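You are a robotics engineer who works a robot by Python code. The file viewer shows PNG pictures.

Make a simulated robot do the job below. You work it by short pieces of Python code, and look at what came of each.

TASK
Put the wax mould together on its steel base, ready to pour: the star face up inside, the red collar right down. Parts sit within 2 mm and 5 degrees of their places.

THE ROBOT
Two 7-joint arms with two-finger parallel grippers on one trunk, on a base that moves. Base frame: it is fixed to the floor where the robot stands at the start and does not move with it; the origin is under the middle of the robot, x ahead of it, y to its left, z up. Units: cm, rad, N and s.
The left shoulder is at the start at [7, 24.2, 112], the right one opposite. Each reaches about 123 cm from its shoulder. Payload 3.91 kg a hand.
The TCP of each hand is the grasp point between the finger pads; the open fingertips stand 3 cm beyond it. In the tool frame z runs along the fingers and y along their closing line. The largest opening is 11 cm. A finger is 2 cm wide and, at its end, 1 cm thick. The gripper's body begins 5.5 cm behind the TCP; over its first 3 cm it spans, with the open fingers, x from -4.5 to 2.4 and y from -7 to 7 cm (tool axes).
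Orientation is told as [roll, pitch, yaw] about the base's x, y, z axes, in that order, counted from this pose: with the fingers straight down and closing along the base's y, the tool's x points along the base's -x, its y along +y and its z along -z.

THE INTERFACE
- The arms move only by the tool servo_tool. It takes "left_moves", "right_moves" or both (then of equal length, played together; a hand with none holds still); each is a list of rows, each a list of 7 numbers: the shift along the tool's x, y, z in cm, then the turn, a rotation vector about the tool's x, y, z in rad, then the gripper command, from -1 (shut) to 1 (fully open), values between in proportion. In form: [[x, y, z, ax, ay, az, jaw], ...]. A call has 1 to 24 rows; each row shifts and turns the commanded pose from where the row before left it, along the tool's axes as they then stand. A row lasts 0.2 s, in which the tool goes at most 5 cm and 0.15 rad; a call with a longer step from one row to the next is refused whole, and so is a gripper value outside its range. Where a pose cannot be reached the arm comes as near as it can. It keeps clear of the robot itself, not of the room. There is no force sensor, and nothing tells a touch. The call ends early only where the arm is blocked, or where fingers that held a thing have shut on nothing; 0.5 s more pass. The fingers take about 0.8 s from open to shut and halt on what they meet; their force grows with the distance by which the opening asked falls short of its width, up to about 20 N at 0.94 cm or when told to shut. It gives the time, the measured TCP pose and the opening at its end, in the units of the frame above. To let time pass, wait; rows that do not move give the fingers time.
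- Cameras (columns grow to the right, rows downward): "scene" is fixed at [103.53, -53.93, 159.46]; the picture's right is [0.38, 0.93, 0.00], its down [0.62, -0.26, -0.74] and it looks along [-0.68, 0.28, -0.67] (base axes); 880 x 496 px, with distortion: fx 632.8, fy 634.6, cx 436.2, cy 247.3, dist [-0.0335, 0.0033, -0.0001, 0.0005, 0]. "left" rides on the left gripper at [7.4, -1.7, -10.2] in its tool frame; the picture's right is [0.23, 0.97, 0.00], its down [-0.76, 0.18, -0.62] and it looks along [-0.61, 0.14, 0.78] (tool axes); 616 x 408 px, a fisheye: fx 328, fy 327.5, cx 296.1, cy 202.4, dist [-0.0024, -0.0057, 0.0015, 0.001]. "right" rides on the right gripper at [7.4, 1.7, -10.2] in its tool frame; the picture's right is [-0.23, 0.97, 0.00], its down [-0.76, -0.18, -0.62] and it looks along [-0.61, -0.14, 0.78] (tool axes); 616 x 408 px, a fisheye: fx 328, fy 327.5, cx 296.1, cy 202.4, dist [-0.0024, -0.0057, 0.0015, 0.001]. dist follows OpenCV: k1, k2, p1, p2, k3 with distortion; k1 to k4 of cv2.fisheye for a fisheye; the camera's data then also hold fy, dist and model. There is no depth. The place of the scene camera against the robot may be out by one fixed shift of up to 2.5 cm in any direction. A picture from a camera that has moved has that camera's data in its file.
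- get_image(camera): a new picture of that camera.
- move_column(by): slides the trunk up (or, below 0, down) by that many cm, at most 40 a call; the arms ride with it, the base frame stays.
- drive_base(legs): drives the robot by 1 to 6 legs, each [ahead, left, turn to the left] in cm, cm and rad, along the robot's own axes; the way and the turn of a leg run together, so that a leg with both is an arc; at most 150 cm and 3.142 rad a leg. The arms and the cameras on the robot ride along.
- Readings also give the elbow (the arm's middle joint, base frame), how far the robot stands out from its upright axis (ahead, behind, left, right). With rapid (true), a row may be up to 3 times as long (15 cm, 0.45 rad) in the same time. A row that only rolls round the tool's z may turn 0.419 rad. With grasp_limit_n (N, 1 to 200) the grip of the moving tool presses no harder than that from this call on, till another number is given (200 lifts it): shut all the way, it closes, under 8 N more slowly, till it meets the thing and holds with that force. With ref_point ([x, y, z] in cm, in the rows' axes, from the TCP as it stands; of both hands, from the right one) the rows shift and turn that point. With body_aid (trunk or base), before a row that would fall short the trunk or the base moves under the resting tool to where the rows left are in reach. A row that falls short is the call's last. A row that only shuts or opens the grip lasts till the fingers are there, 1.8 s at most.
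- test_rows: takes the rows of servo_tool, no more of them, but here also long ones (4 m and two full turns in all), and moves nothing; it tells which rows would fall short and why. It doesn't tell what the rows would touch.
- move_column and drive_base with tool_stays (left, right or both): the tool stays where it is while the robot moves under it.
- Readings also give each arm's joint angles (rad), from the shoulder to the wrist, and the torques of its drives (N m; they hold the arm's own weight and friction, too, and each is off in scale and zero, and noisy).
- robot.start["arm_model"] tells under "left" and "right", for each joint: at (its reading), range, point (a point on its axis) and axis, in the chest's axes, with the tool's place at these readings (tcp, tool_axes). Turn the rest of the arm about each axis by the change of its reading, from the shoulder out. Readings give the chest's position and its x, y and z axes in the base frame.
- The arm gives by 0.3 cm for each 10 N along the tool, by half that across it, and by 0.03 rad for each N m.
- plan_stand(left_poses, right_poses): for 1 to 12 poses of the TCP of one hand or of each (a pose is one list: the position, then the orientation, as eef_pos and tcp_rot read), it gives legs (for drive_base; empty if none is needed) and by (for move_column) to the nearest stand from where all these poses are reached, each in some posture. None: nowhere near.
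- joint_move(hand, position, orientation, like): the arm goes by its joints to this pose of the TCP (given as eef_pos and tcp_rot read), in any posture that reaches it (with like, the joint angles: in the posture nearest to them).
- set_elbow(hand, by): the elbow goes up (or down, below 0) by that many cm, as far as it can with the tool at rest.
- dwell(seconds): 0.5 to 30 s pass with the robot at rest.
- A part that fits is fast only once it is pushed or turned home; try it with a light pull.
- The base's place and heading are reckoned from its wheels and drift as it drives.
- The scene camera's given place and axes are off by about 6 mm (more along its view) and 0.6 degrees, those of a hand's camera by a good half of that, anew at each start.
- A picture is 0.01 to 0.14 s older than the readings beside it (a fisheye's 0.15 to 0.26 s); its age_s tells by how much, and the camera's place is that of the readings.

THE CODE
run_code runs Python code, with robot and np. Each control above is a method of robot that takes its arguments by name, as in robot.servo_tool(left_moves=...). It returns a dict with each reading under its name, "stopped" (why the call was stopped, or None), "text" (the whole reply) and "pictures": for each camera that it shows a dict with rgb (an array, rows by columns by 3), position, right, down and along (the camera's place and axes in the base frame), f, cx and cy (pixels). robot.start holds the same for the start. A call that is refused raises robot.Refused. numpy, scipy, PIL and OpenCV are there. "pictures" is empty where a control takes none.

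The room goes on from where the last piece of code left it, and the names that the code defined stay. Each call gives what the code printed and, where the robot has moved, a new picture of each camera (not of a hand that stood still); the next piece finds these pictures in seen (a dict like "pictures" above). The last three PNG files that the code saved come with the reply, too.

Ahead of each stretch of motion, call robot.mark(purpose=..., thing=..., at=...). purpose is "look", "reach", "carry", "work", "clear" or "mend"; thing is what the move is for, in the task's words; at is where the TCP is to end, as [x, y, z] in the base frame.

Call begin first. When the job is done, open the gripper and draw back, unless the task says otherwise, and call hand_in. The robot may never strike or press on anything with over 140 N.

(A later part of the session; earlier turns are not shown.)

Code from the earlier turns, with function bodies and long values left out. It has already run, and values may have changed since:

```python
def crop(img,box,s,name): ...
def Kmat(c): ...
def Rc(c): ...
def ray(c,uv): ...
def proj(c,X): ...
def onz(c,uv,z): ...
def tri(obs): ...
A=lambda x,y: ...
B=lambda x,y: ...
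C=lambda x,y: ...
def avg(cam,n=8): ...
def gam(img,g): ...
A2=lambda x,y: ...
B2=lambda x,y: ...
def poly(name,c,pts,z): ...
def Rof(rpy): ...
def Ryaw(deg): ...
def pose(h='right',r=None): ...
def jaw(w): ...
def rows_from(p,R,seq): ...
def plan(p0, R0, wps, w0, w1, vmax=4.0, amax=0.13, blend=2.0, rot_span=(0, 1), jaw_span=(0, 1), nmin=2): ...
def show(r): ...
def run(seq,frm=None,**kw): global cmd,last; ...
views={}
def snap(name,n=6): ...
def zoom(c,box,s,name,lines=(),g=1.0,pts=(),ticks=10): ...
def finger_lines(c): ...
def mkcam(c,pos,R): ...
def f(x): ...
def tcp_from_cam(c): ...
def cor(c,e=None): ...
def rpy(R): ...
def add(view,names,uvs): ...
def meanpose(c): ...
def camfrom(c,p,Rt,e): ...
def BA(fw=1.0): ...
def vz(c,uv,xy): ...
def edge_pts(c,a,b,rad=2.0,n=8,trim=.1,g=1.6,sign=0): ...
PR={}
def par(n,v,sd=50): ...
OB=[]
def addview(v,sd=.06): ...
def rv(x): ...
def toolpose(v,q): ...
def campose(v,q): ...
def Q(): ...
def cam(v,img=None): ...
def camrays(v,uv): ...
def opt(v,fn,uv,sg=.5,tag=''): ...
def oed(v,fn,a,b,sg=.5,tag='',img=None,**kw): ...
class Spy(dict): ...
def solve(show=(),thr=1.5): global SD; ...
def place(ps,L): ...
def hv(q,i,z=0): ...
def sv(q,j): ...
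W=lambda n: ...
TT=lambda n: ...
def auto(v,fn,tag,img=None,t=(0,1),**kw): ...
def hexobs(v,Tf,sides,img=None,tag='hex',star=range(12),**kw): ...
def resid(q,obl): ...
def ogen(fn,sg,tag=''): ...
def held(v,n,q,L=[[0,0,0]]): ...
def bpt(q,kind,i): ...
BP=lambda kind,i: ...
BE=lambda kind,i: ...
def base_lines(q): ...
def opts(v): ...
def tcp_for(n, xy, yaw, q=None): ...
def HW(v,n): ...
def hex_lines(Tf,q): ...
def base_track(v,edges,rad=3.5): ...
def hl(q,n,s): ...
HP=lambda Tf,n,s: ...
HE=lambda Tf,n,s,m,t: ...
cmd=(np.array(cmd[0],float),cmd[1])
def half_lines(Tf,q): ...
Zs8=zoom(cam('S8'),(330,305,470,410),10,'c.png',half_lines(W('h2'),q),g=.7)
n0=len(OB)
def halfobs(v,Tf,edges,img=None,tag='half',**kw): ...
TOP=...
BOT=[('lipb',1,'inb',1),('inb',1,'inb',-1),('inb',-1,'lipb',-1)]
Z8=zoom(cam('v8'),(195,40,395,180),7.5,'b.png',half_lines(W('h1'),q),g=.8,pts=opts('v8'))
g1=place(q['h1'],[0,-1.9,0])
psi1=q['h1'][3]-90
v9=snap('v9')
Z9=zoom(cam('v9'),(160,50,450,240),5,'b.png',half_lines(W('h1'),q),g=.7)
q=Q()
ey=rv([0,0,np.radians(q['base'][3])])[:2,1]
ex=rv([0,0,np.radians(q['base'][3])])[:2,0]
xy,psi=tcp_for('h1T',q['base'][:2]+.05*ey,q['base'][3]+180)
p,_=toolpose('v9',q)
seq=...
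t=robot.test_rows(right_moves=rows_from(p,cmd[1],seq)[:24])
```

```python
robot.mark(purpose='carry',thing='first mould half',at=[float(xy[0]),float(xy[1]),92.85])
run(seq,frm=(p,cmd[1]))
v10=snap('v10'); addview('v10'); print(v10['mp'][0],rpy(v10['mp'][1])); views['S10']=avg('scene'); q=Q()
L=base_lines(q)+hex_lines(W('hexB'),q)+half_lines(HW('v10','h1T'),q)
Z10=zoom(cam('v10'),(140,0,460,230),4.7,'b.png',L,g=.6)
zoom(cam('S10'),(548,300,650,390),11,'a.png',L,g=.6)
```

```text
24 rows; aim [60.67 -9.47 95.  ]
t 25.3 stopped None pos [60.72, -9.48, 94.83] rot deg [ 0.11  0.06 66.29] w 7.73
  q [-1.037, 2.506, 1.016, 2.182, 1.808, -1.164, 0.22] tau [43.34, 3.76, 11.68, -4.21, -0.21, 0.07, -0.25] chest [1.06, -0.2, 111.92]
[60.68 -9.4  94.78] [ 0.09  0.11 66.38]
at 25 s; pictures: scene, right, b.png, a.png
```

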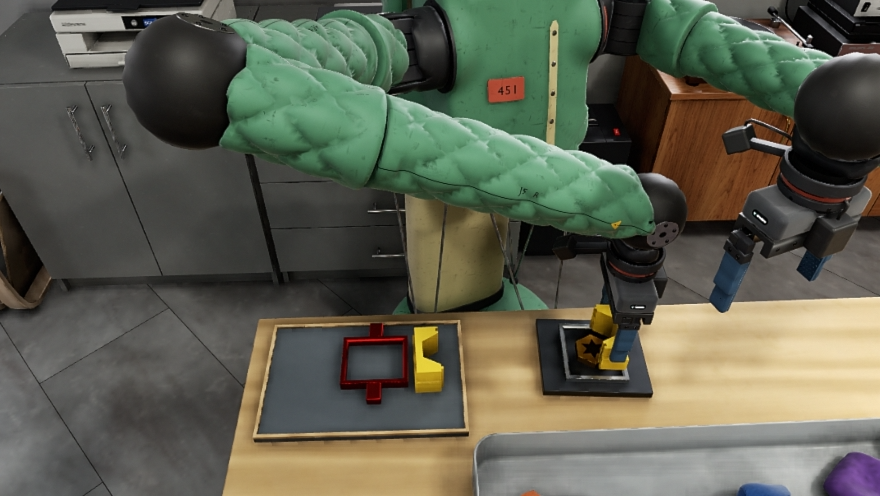

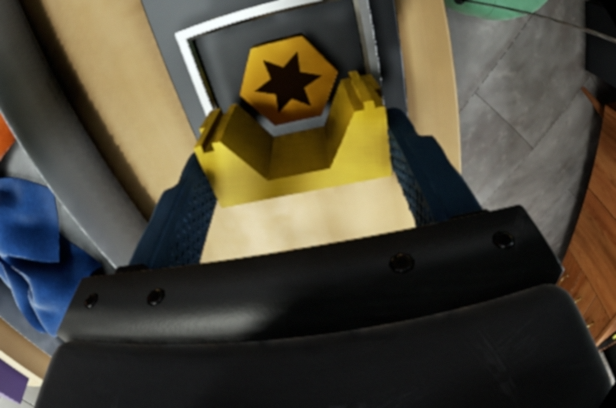

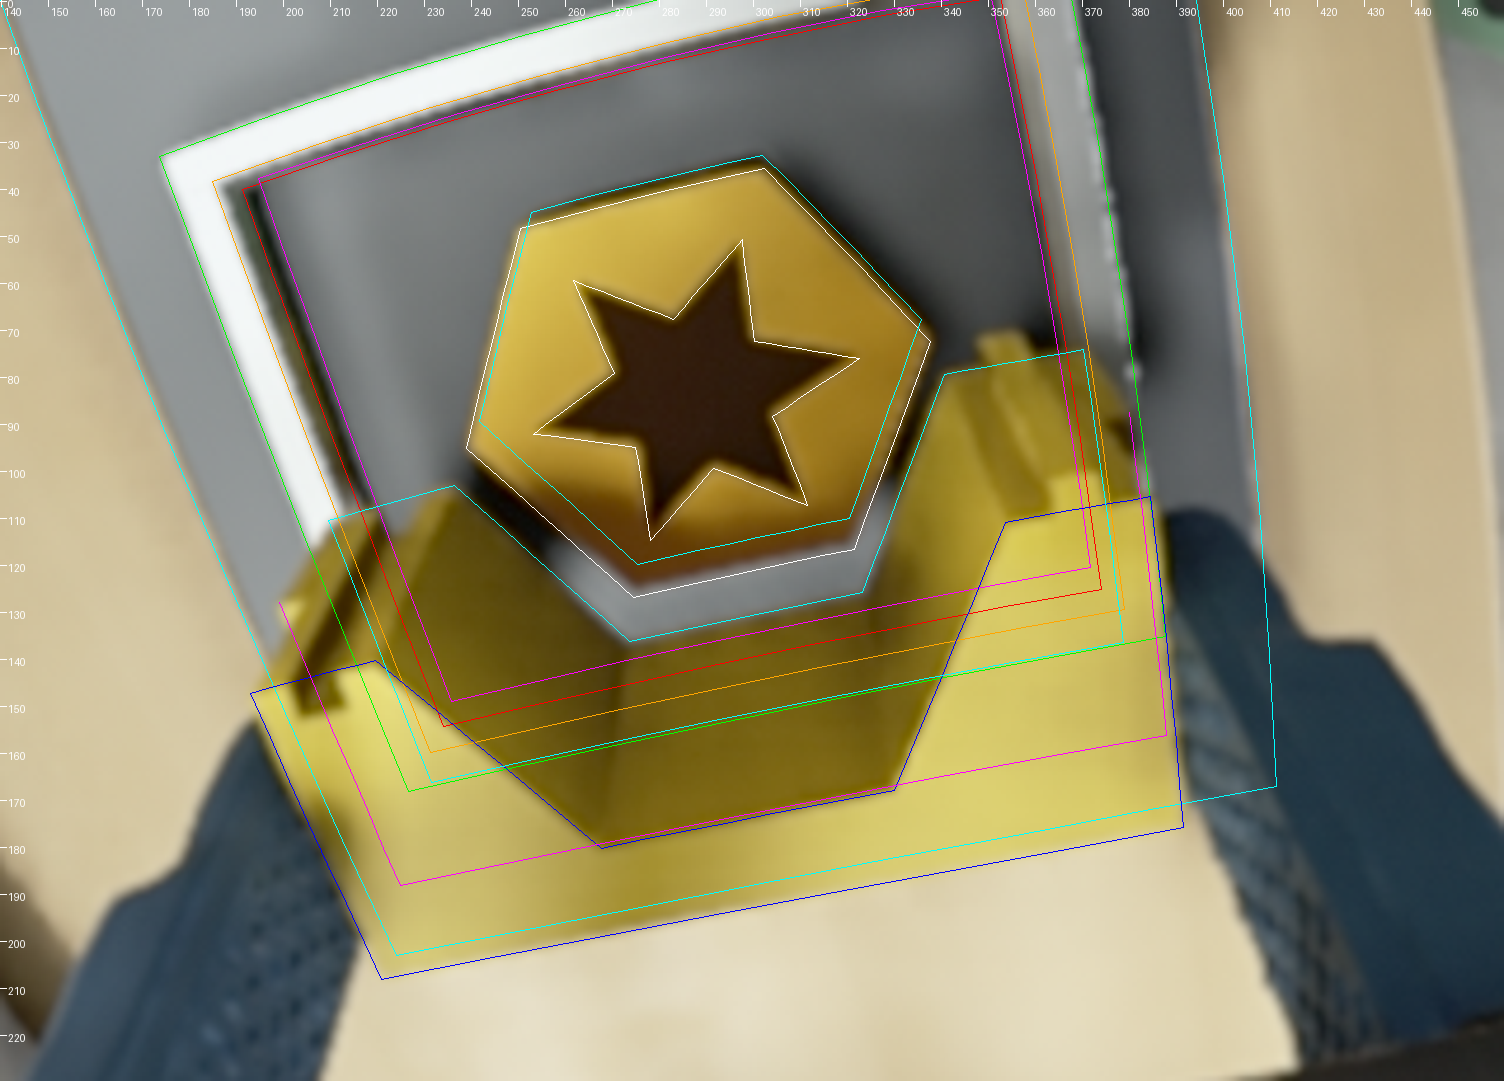

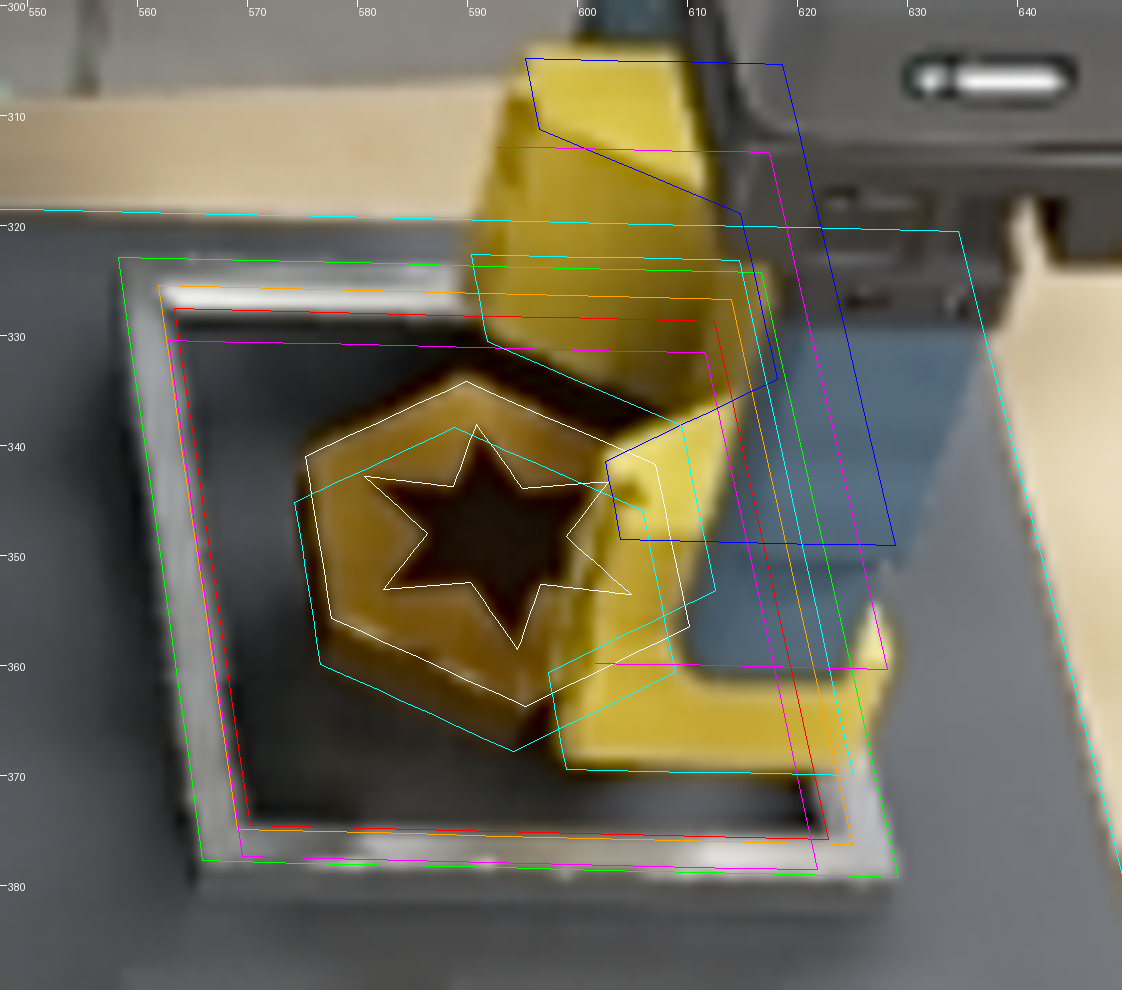

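```python
E10=[('plate',2,(.3,.75)),('plate',0,(.25,.55)),('out',3,(.02,.5)),('out',2,(.5,.98)),('out',0,(.1,.5)),('ct',2,(.5,.98)),('in',0,(.03,.5))]
base_track('v10',E10)
hexobs('v10',W('hexB'),[])
halfobs('T',TT('h1T'),TOP[1:2]+TOP[3:],'v10','h1T'); halfobs('T',TT('h1T'),BOT,'v10','h1T',sg=.8)
halfobs('S10',HW('v10','h1T'),[('front',1,'back',1,(0,.55)),('lip',1,'in',1,(0,.75)),('lip',-1,'in',-1,(0,.7)),('frontb',-1,'backb',-1,(0,.85))],tag='S10',rad=1.8,n=4)
solve(['half','h1T','d_v10','ext','base','hexB','rim'])
def rel(v,n,L,q=None):
    q=q or Q(); return (held(v,n,q,L)-q['base'][:3])@rv([0,0,np.radians(q['base'][3])])
q=Q(); H=q['half'][5]
print(rel('v10','h1T',[[0,0,-H],[4,0,-H],[-4,0,-H],[0,0,0]])); print(toolpose('v10',q)[0])
print((q['hexB'][:3]-q['base'][:3])@rv([0,0,np.radians(q['base'][3])]))
```

```text
rms 0.4671458328635434
rms 0.4543299087030397
  big v10 plate0 [ 1.7 -0.5  0.3  1.3]
d_v10 [0.008, -0.001, 0.041, 0.0, 0.0, -0.0] +- [0.038, 0.05, 0.041, 0.001, 0.001, 0.001]
rms 0.45104424434270685
half [3.901, 3.308, 2.701, 4.209, 3.569, 4.156, 2.022] +- [0.014, 0.017, 0.012, 0.035, 0.034, 0.049, 0.1]
h1T [-1.876, -0.015, -1.449, 89.937, 0.035, 0.045] +- [0.034, 0.016, 0.092, 0.225, 0.218, 0.375]
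d_v10 [0.002, -0.006, 0.055, 0.0, 0.0, -0.0] +- [0.037, 0.049, 0.041, 0.001, 0.001, 0.001]
ext [-0.453, 0.02, 0.181, 0.004, 0.002, 0.008] +- [0.05, 0.03, 0.091, 0.001, 0.002, 0.002]
base [59.911, -11.24, 87.146, -23.665] +- [0.029, 0.035, 0.103, 0.127]
hexB [59.873, -11.242, 88.243, -23.578] +- [0.029, 0.035, 0.101, 0.201]
rim [4.231, 3.64, 0.706, 0.214, 0.862, 0.648, 0.634] +- [0.016, 0.015, 0.012, 0.016, 0.026, 0.047, 0.116]
[[-0.03  0.09  2.09]
 [-4.03  0.1   2.1 ]
 [ 3.97  0.09  2.08]
 [-0.02  0.11  6.24]]
[60.68 -9.41 94.83]
[-0.03 -0.02  1.1 ]
at 25 s; pictures: none, as the robot has not moved
```

```python
p,_=toolpose('v10',q); xy=p[:2]+.02*ex-.05*ey
seq=[(np.array([*xy,p[2]-d]),cmd[1],-1) for d in(.3,.65,.95,1.2,1.45,1.65)]
run(seq,frm=(p,cmd[1]))
v11=snap('v11'); addview('v11'); print(v11['mp'][0],rpy(v11['mp'][1]))
base_track('v11',[('plate',2,(.35,.75)),('out',3,(.02,.5)),('out',2,(.6,.98)),('out',0,(.1,.4)),('ct',2,(.6,.98)),('in',0,(.03,.4))])
q=Q(); print(rel('v11','h1T',[[0,0,-H],[4,0,-H],[-4,0,-H],[0,0,0]])); print(toolpose('v11',q)[0])
L=base_lines(q)[:2]+hex_lines(W('hexB'),q)[2:]+half_lines(HW('v11','h1T'),q)[:2]
zoom(cam('v11'),(140,0,460,230),4.7,'b.png',L,g=.6)
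```

```text
6 rows; aim [60.68 -9.46 93.18]
t 27.0 stopped None pos [60.65, -9.42, 93.18] rot deg [ 0.    0.34 66.52] w 7.73
  q [-1.051, 2.515, 0.997, 2.183, 1.78, -1.145, 0.23] tau [43.32, 4.23, 11.77, -2.88, 0.35, 0.36, -0.41] chest [1.08, -0.21, 111.9]
[60.65 -9.42 93.14] [-0.05  0.33 66.53]
rms 0.45154291135627783
rms 0.4515020027710959
d_v11 [-0.011, -0.023, 0.121, -0.0, 0.0, -0.0] +- [0.033, 0.04, 0.042, 0.001, 0.001, 0.001]
[[-0.03  0.    0.54]
 [-4.03 -0.    0.54]
 [ 3.97  0.01  0.54]
 [-0.03  0.03  4.7 ]]
[60.63 -9.45 93.26]
at 27 s; pictures: scene, right, b.png
```

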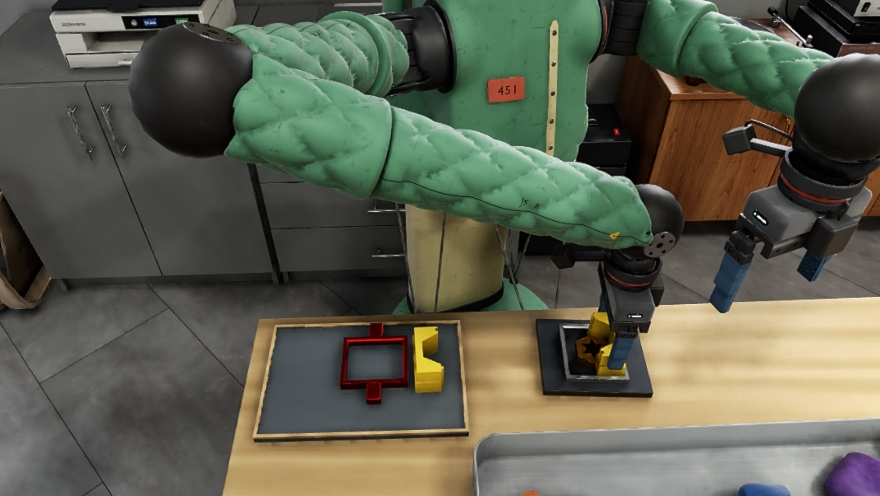

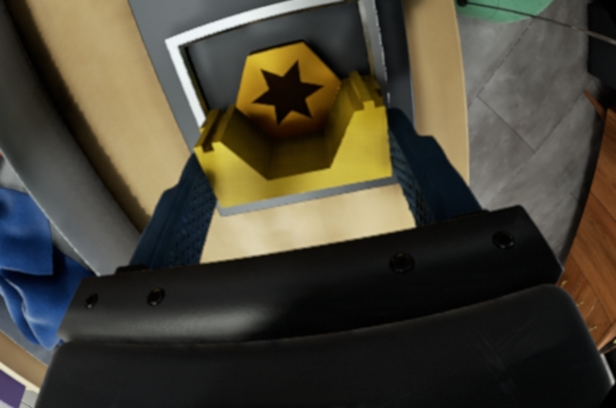

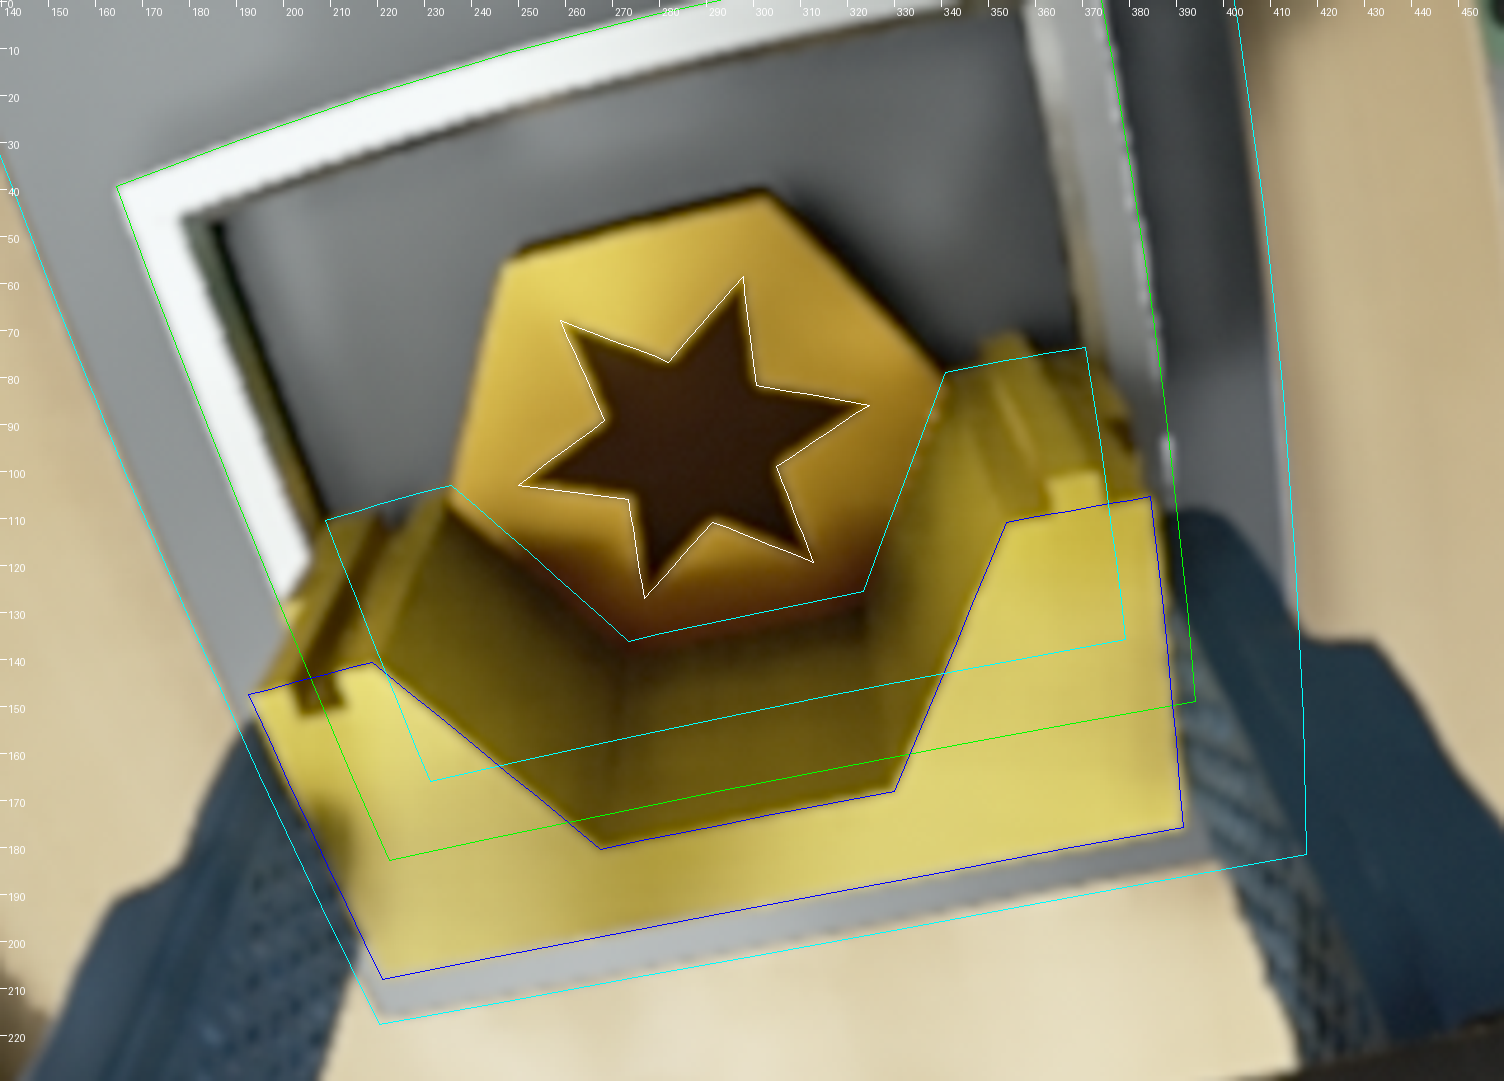

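```python
p=cmd[0].copy(); xy=p[:2]+.01*ex+.02*ey
seq=[(np.array([*xy,p[2]-d]),cmd[1],-1) for d in(.25,.5,.7)]
run(seq,frm=cmd)
v12=snap('v12'); addview('v12'); print(v12['mp'][0],rpy(v12['mp'][1]))
base_track('v12',[('plate',2,(.35,.75)),('plate',1,(.25,.85)),('out',3,(.02,.5)),('out',2,(.6,.98)),('out',0,(.1,.4)),('ct',2,(.6,.98)),('in',0,(.03,.4))])
q=Q(); print(rel('v12','h1T',[[0,0,-H],[4,0,-H],[-4,0,-H],[0,0,0]])); print(toolpose('v12',q)[0])
L=base_lines(q)[:2]+hex_lines(W('hexB'),q)[2:]+half_lines(HW('v12','h1T'),q)[:2]
zoom(cam('v12'),(140,0,460,230),4.2,'b.png',L,g=.6)
```

```text
3 rows; aim [60.69 -9.45 92.48]
t 27.8 stopped None pos [60.7, -9.43, 92.79] rot deg [-0.11  0.11 66.41] w 7.73
  q [-1.054, 2.517, 0.991, 2.182, 1.773, -1.138, 0.234] tau [37.17, 6.89, 10.04, -0.85, 0.33, 0.88, -0.38] chest [1.03, -0.13, 112.0]
[60.73 -9.45 92.78] [-0.18  0.13 66.4 ]
rms 0.4473773596664854
rms 0.4475947513723508
d_v12 [-0.06, -0.006, 0.022, 0.0, 0.0, -0.0] +- [0.031, 0.034, 0.034, 0.001, 0.001, 0.001]
[[ 0.    0.02  0.09]
 [-4.    0.02  0.08]
 [ 4.    0.02  0.1 ]
 [-0.01  0.03  4.25]]
[60.67 -9.46 92.81]
at 28 s; pictures: scene, right, b.png
```

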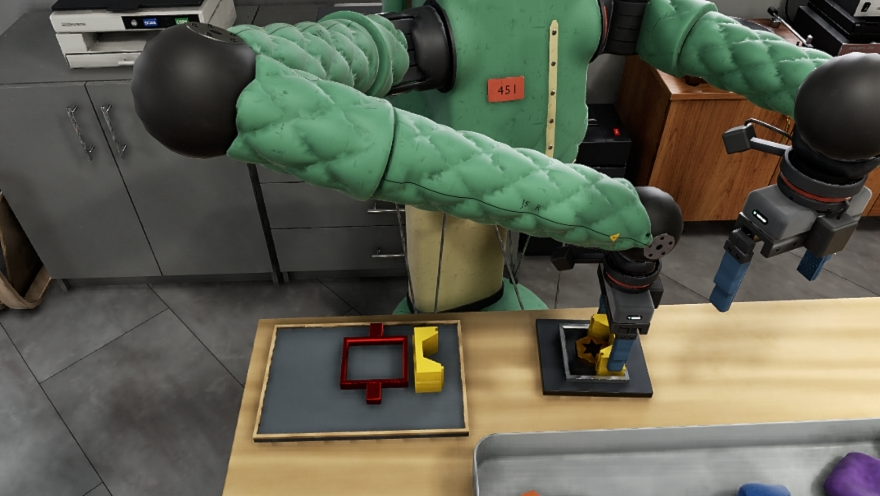

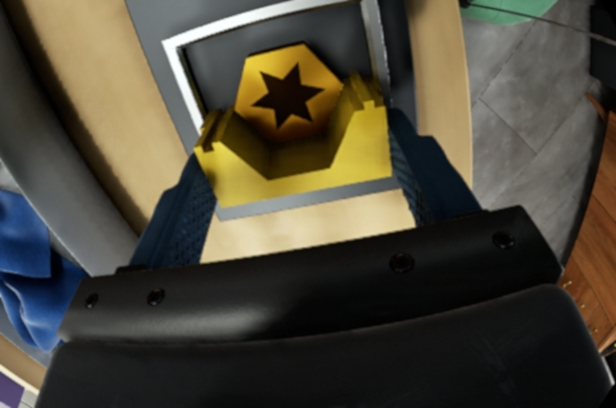

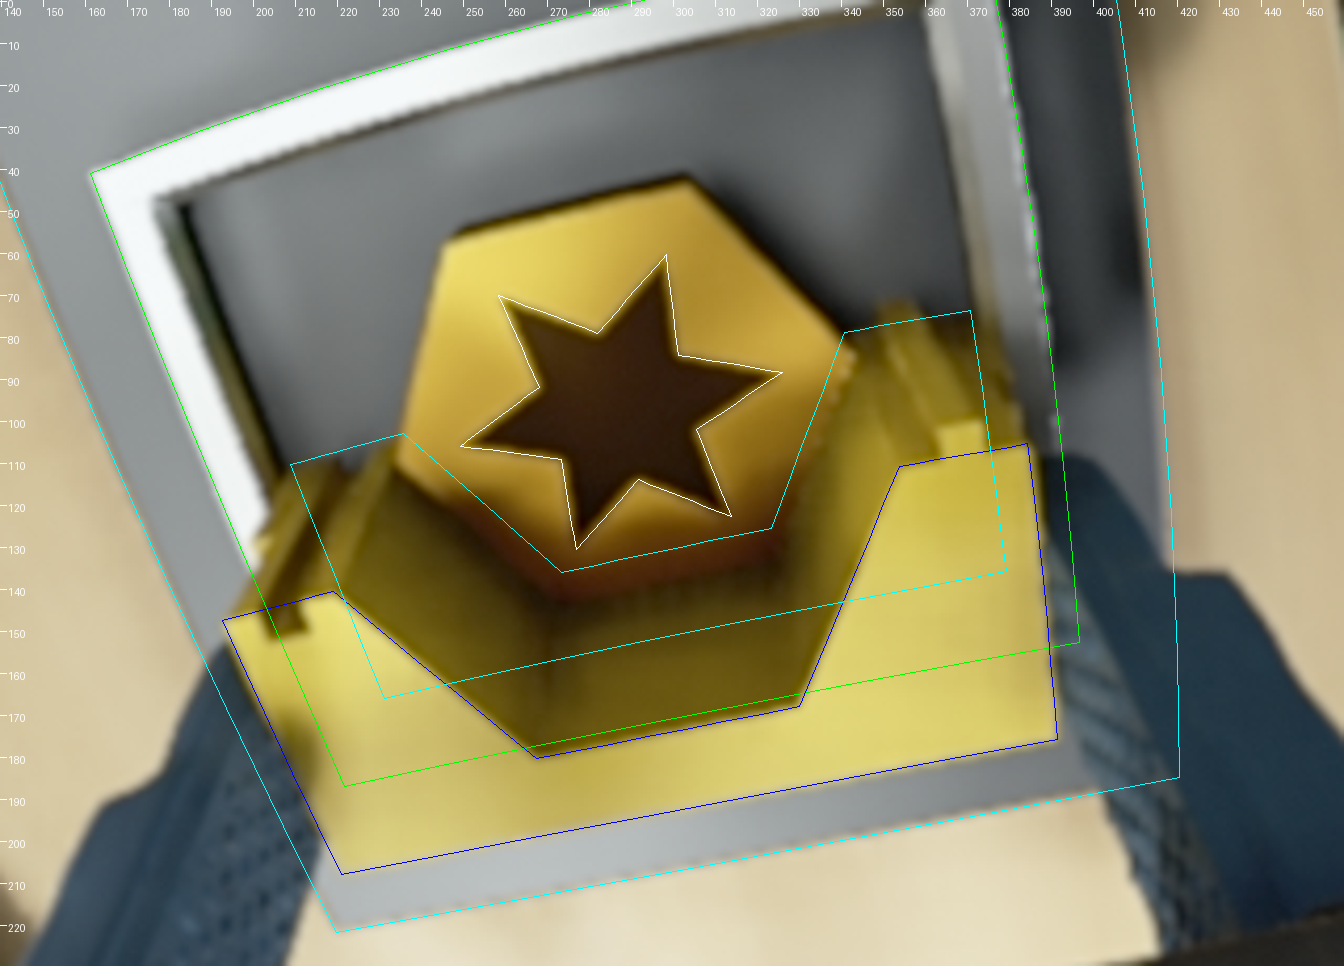

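```python
g2=place(q['h2b'],[0,-1.9,0]); psi2=q['h2b'][3]+90
up=cmd[0]+[0,0,3.6]
s1=[(cmd[0],cmd[1],jaw(9.2))]+plan(cmd[0],cmd[1],[up,cmd[1]],9.2,9.2,vmax=2)
s2=plan(up,cmd[1],[[58.5,-16,97.6],[g2[0],g2[1],95.8],Ryaw(psi2)],9.2,9.8,blend=3)
robot.mark(purpose='clear',thing='first mould half',at=up.tolist())
run(s1,frm=cmd); v13=snap('v13'); addview('v13'); views['S13']=avg('scene')
robot.mark(purpose='reach',thing='second mould half',at=[float(g2[0]),float(g2[1]),92.2])
run(s2,frm=cmd); v14=snap('v14'); addview('v14'); print(v14['mp'][0],rpy(v14['mp'][1]))
views['S14']=avg('scene')
par('h1B',[*q['base'][:2],q['base'][2]+4.22,q['base'][3]+180]); q=Q()
Z13=zoom(cam('v13'),(150,0,460,220),4.2,'a.png',half_lines(W('h1B'),q)[:1]+base_lines(q)[:2],g=.6)
Z14=zoom(cam('v14'),(150,0,460,220),4.8,'b.png',half_lines(W('h2b'),q),g=.7)
zoom(cam('S14'),(548,300,650,390),10,'c.png',half_lines(W('h1B'),q)[:1]+base_lines(q)[:2],g=.6)
```

```text
5 rows; aim [60.69 -9.45 96.08]
t 29.6 stopped None pos [60.79, -9.19, 96.1] rot deg [-0.06  0.11 66.52] w 9.26
  q [-1.019, 2.506, 1.023, 2.178, 1.827, -1.175, 0.211] tau [42.5, 4.37, 11.52, -4.29, 0.03, 0.04, -0.27] chest [1.21, -0.13, 111.97]
9 rows; aim [ 52.9  -34.14  95.8 ]
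t 31.8 stopped None pos [52.75, -34.05, 95.74] rot deg [-0.17  0.   71.91] w 9.86
  q [-0.773, 1.929, 0.761, 2.377, 1.703, -1.356, -0.209] tau [26.39, 18.79, 11.21, -2.26, -0.14, 0.02, -0.21] chest [0.96, -0.27, 111.89]
[ 52.78 -34.07  95.75] [-0.17  0.02 71.89]
at 32 s; pictures: scene, right, a.png, b.png, c.png
```

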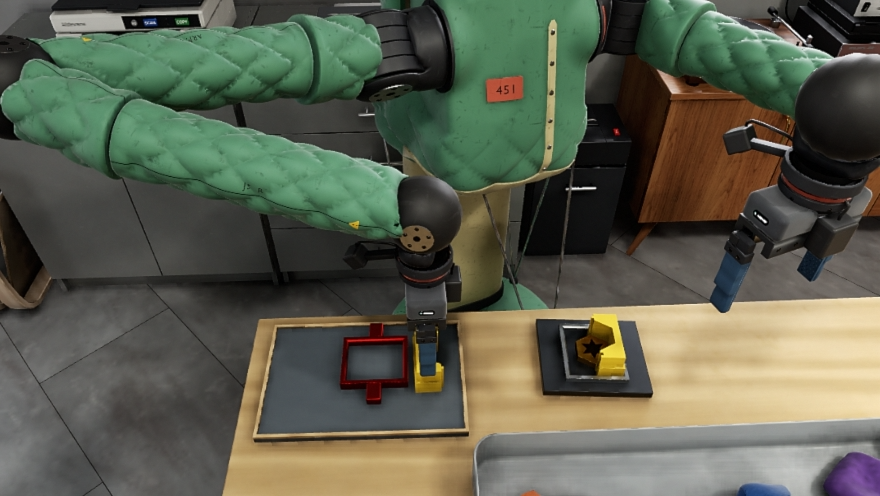

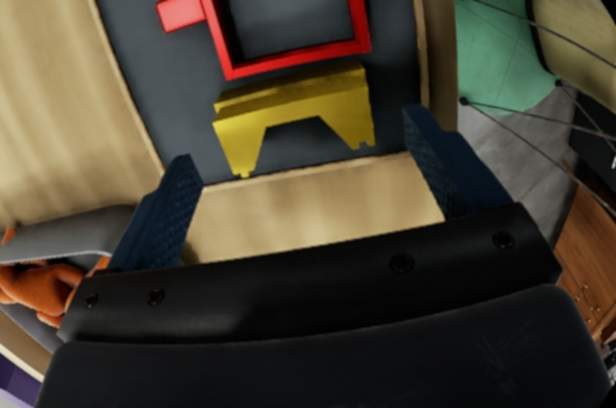

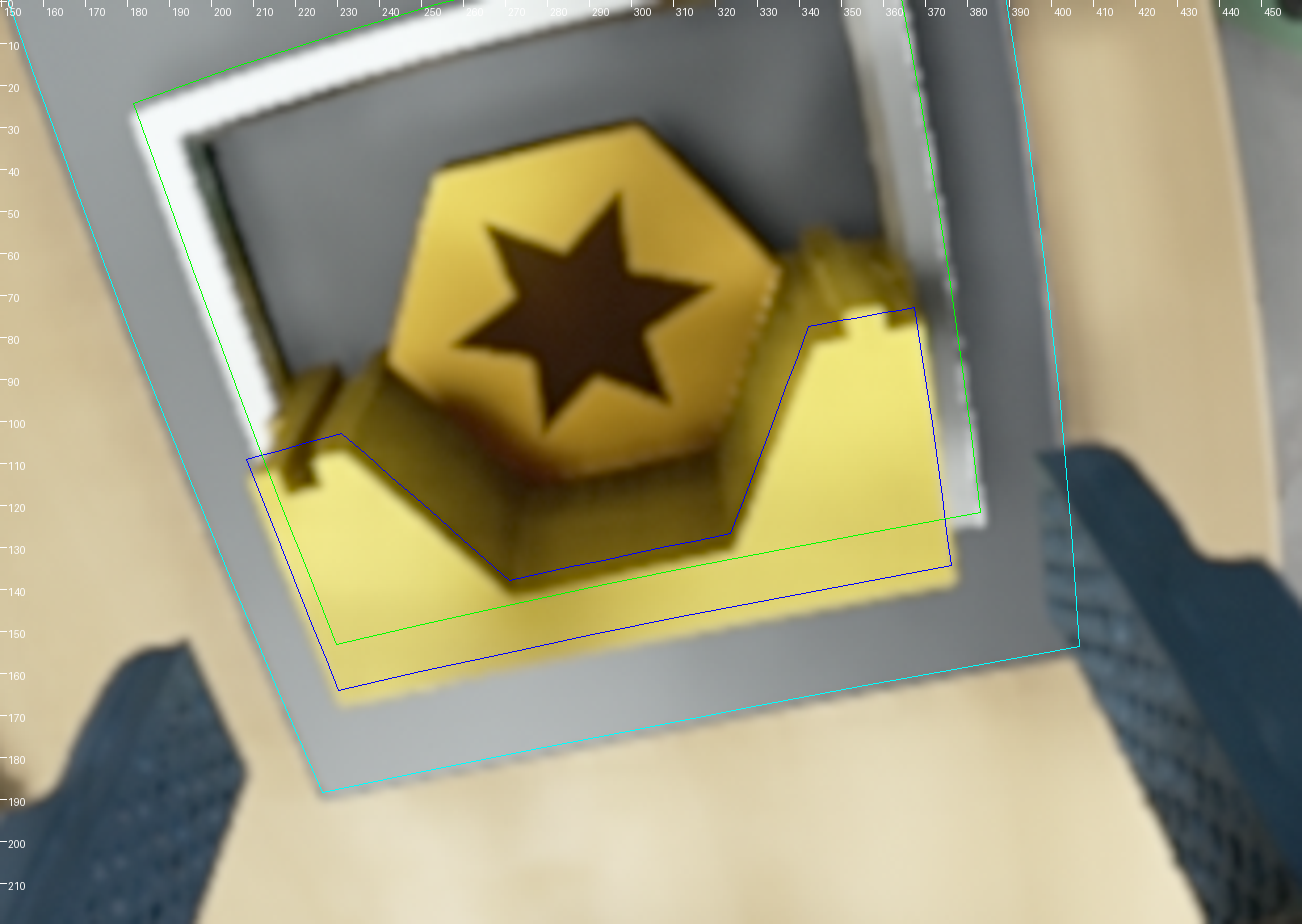

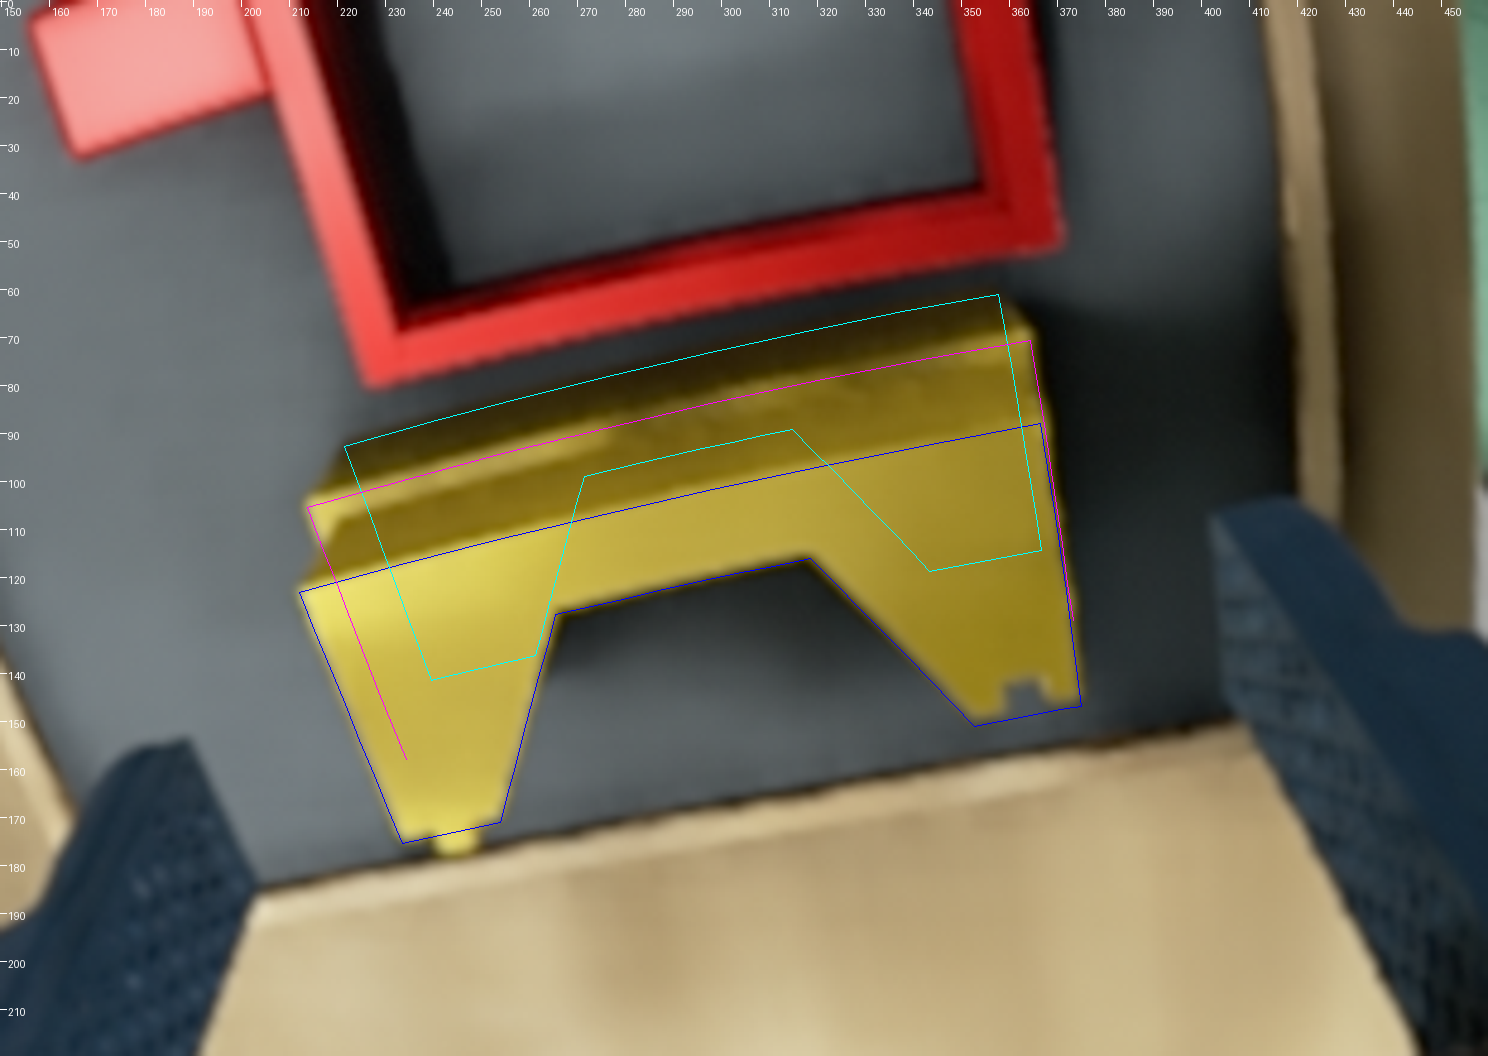

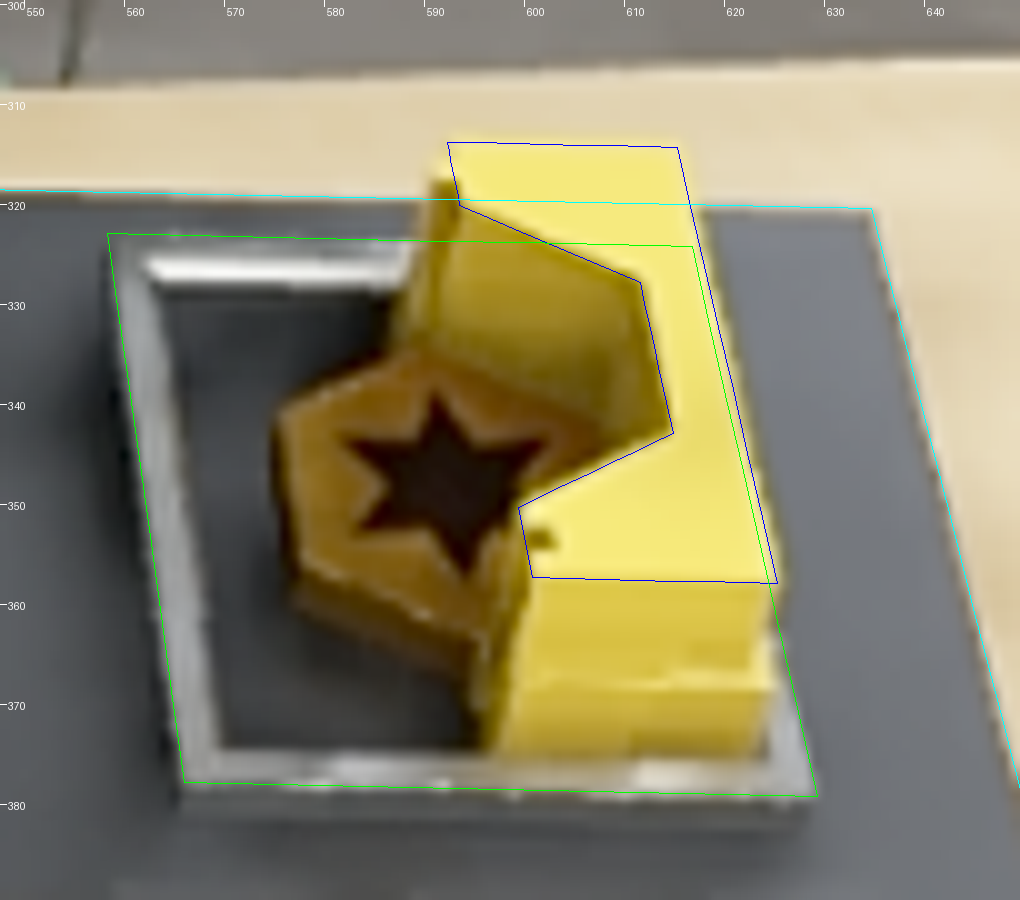

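```python
for kind,i,p_ in[('plate',2,(324,799)),('out',3,(129,113)),('out',1,(988,527))]: opt('v13',BP(kind,i),Z13(*p_),.8,kind+str(i))
for kind,s_,p_ in[('back',-1,(341,708)),('back',1,(958,585)),('in',-1,(513,595)),('in',1,(735,549))]: opt('v13',HP(W('h1B'),kind,s_),Z13(*p_),1,'h1B '+kind)
opt('v14',lambda q:q['Pcol c'],Z14(366,390),1,'col c'); opt('v14',lambda q:q['Pcol b'],Z14(1068,246),1,'col b')
opt('v14',HP(W('h2b'),'backs',1),Z14(304,496),.8,'h2b s'); opt('v14',HP(W('h2b'),'backs',-1),Z14(1032,326),.8,'h2b s')
solve(thr=99)
for kind,i,t in [('plate',2,(.05,.75)),('plate',1,(.1,.95)),('plate',0,(.3,.65)),('out',3,(.02,.4)),('out',2,(.55,.98)),('out',0,(.15,.5))]: auto('v13',BE(kind,i),kind+str(i),t=t,n=6,sg=.7)
halfobs('v13',W('h1B'),TOP); halfobs('S14',W('h1B'),TOP,rad=1.5,sg=.8); halfobs('v14',W('h2b'),TOP,rad=3)
par('hexB2',PR['hexB'][0]); hexobs('v13',W('hexB2'),[]); hexobs('S14',W('hexB2'),[],star=[0,1,2,7,8,9,10,11],rad=1.2,sg=.8)
solve(['half','h1B','h2b','hexB2','base','ext'])
q=Q()
def local(n,X): return (X-q[n][:3])@rv([0,0,np.radians(q[n][3])])
print('groove',local('h2b',onz(cam('v14'),[Z14(1003,712),Z14(1002,684),Z14(1040,678),Z14(1046,704)],q['h2b'][2])))
print('tongue',local('h2b',onz(cam('v14'),[Z14(432,836),Z14(438,859),Z14(480,852),Z14(476,828)],q['h2b'][2])))
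g2=place(q['h2b'],[0,-1.9,0]); psi2=q['h2b'][3]+90
p,_=toolpose('v14',q)
seq=plan(p,cmd[1],[[g2[0],g2[1],92.15],Ryaw(psi2)],9.8,9.0,vmax=1.6)
seq.append((seq[-1][0],seq[-1][1],-1))
run(seq,frm=(p,cmd[1]))
v15=snap('v15'); addview('v15'); print(v15['mp'][0],rpy(v15['mp'][1]))
Z15=zoom(cam('v15'),(160,50,450,240),5,'b.png',half_lines(W('h2b'),q),g=.7)
```

```text
rms 0.4529273775868076
rms 0.44468828272748645
  big v10 plate0 [ 1.6 -0.6  0.2  1.2]
half [3.902, 3.307, 2.703, 4.217, 3.6, 4.159, 2.07] +- [0.012, 0.015, 0.011, 0.025, 0.029, 0.042, 0.07]
h1B [59.914, -11.188, 91.431, 156.385] +- [0.028, 0.033, 0.095, 0.27]
h2b [53.471, -32.354, 90.919, -17.89] +- [0.041, 0.043, 0.093, 0.252]
hexB2 [59.893, -11.221, 88.271, -23.766] +- [0.027, 0.03, 0.103, 0.272]
base [59.927, -11.218, 87.154, -23.682] +- [0.023, 0.025, 0.094, 0.118]
ext [-0.434, 0.025, 0.149, 0.004, 0.001, 0.009] +- [0.043, 0.028, 0.085, 0.001, 0.002, 0.002]
groove [[-3.02 -0.03  0.  ]
 [-3.06 -0.38  0.  ]
 [-3.48 -0.37  0.  ]
 [-3.5  -0.03  0.  ]]
tongue [[3.55 0.04 0.  ]
 [3.59 0.36 0.  ]
 [3.08 0.39 0.  ]
 [3.02 0.07 0.  ]]
6 rows; aim [ 52.89 -34.16  92.15]
t 34.3 stopped None pos [52.88, -34.2, 92.38] rot deg [ 0.29 -0.11 72.25] w 7.75
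  q [-0.817, 1.934, 0.719, 2.374, 1.648, -1.302, -0.215] tau [27.95, 17.46, 10.83, -2.21, -0.03, 0.03, -0.24] chest [0.98, -0.25, 111.89]
[ 52.86 -34.21  92.26] [ 0.21 -0.09 72.29]
at 34 s; pictures: scene, right, b.png
```

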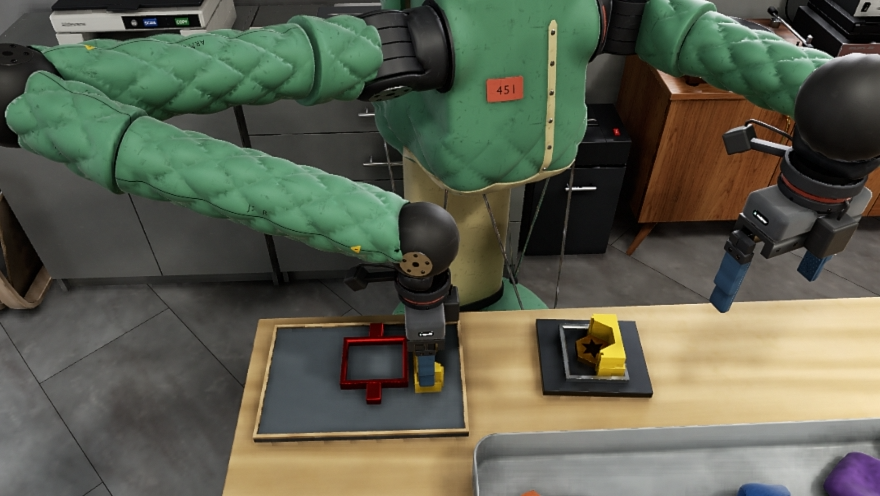

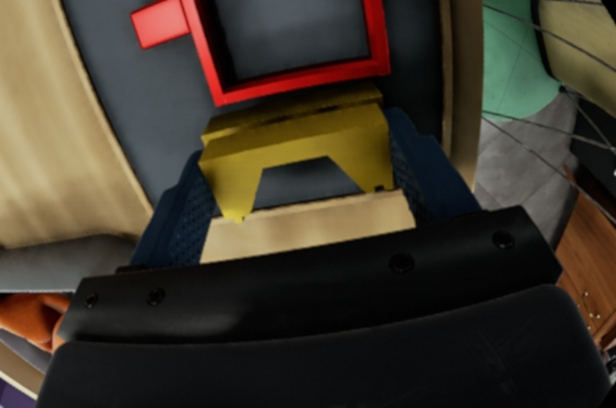

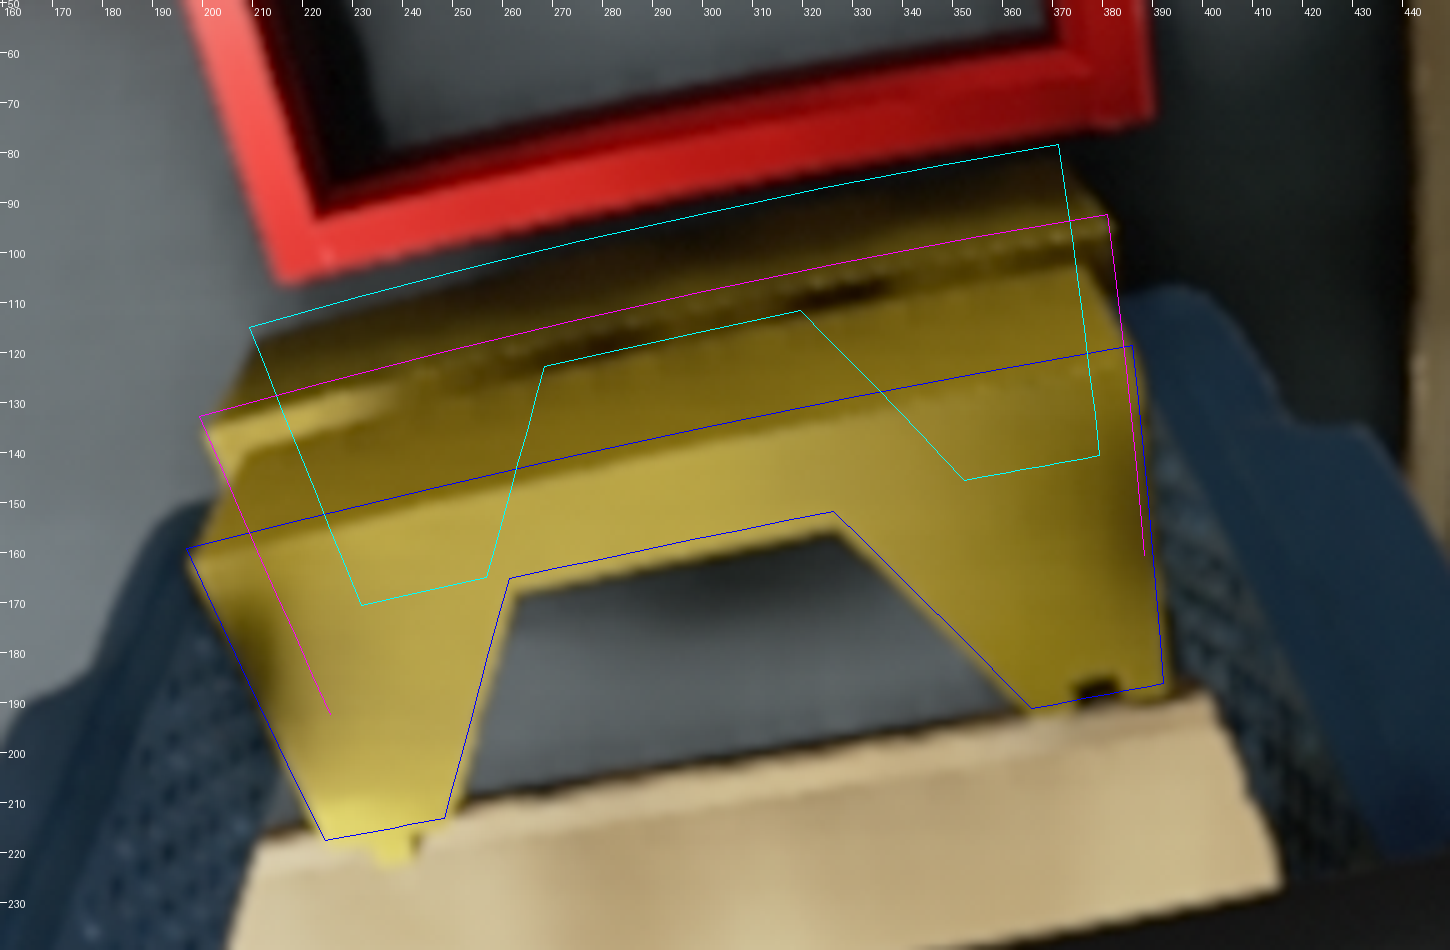

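```python
par('h2T',[2.0,0,-1.3,-90,0,0],[5,.03,5,1,.5,.5])
for kind,s_,p_ in[('back',1,(187,560)),('in',1,(514,598)),('in',-1,(836,531)),('backs',1,(202,428)),('backs',-1,(1112,226)),('backb',1,(252,338))]: opt('T',HP(TT('h2T'),kind,s_),Z15(*p_),1,'h2T '+kind)
opt('v15',lambda q:q['Pcol c'],Z15(279,288),1,'col c'); opt('v15',lambda q:q['Pcol b'],Z15(1160,121),1,'col b')
ogen(lambda q:(held('v15','h2T',q)[0]-q['h2b'][:3])[2],.03,'z same')
ogen(lambda q:(held('v15','h2T',q)[0]-q['h2b'][:3])@Ryaw(72)[:,0],.04,'x same')
solve(thr=99)
halfobs('T',TT('h2T'),TOP[1:],'v15','h2T')
solve(['half','h2T','d_v15'])
q=Q(); H=4.25
xy,psi=tcp_for('h2T',q['h1B'][:2]-1.0*ey,q['h1B'][3]-180); zh=q['h1B'][2]-q['h2T'][2]; print(xy,psi,zh)
p,_=toolpose('v15',q)
seq=plan(p,cmd[1],[[p[0],p[1],96.6],[*(xy-2.5*ey),96.6],[*xy,zh+1.65],Ryaw(psi)],0,0,blend=[2.5,3],vmax=3.5,rot_span=(.1,.9))
robot.mark(purpose='carry',thing='second mould half',at=[*map(float,xy+ey),float(zh)])
run(seq,frm=(p,cmd[1]))
v16=snap('v16'); addview('v16'); print(v16['mp'][0],rpy(v16['mp'][1])); views['S16']=avg('scene'); q=Q()
L=base_lines(q)[:2]+half_lines(W('h1B'),q)[:1]+half_lines(HW('v16','h2T'),q)
Z16=zoom(cam('v16'),(140,0,460,250),4.5,'b.png',L,g=.6)
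zoom(cam('S16'),(540,300,642,390),11,'a.png',L,g=.6)
```

```text
rms 0.444360144881556
rms 0.44576653043067793
half [3.899, 3.306, 2.703, 4.22, 3.601, 4.153, 2.065] +- [0.012, 0.014, 0.011, 0.02, 0.026, 0.038, 0.057]
h2T [2.053, -0.008, -1.291, -90.031, -0.033, 0.179] +- [0.035, 0.015, 0.093, 0.289, 0.353, 0.401]
d_v15 [-0.005, -0.076, -0.032, -0.0, -0.0, 0.0] +- [0.044, 0.049, 0.046, 0.001, 0.001, 0.001]
[ 58.68 -13.98] 66.43200439632703 92.7428873123578
10 rows; aim [ 58.68 -13.98  94.39]
t 36.8 stopped None pos [58.78, -13.95, 94.35] rot deg [-0.11  0.   66.75] w 7.75
  q [-0.958, 2.438, 0.913, 2.248, 1.794, -1.121, 0.178] tau [40.56, 5.9, 11.31, -4.41, -0.06, 0.02, -0.27] chest [1.12, -0.11, 111.98]
[ 58.79 -13.96  94.36] [-0.18  0.01 66.7 ]
at 37 s; pictures: scene, right, b.png, a.png
```

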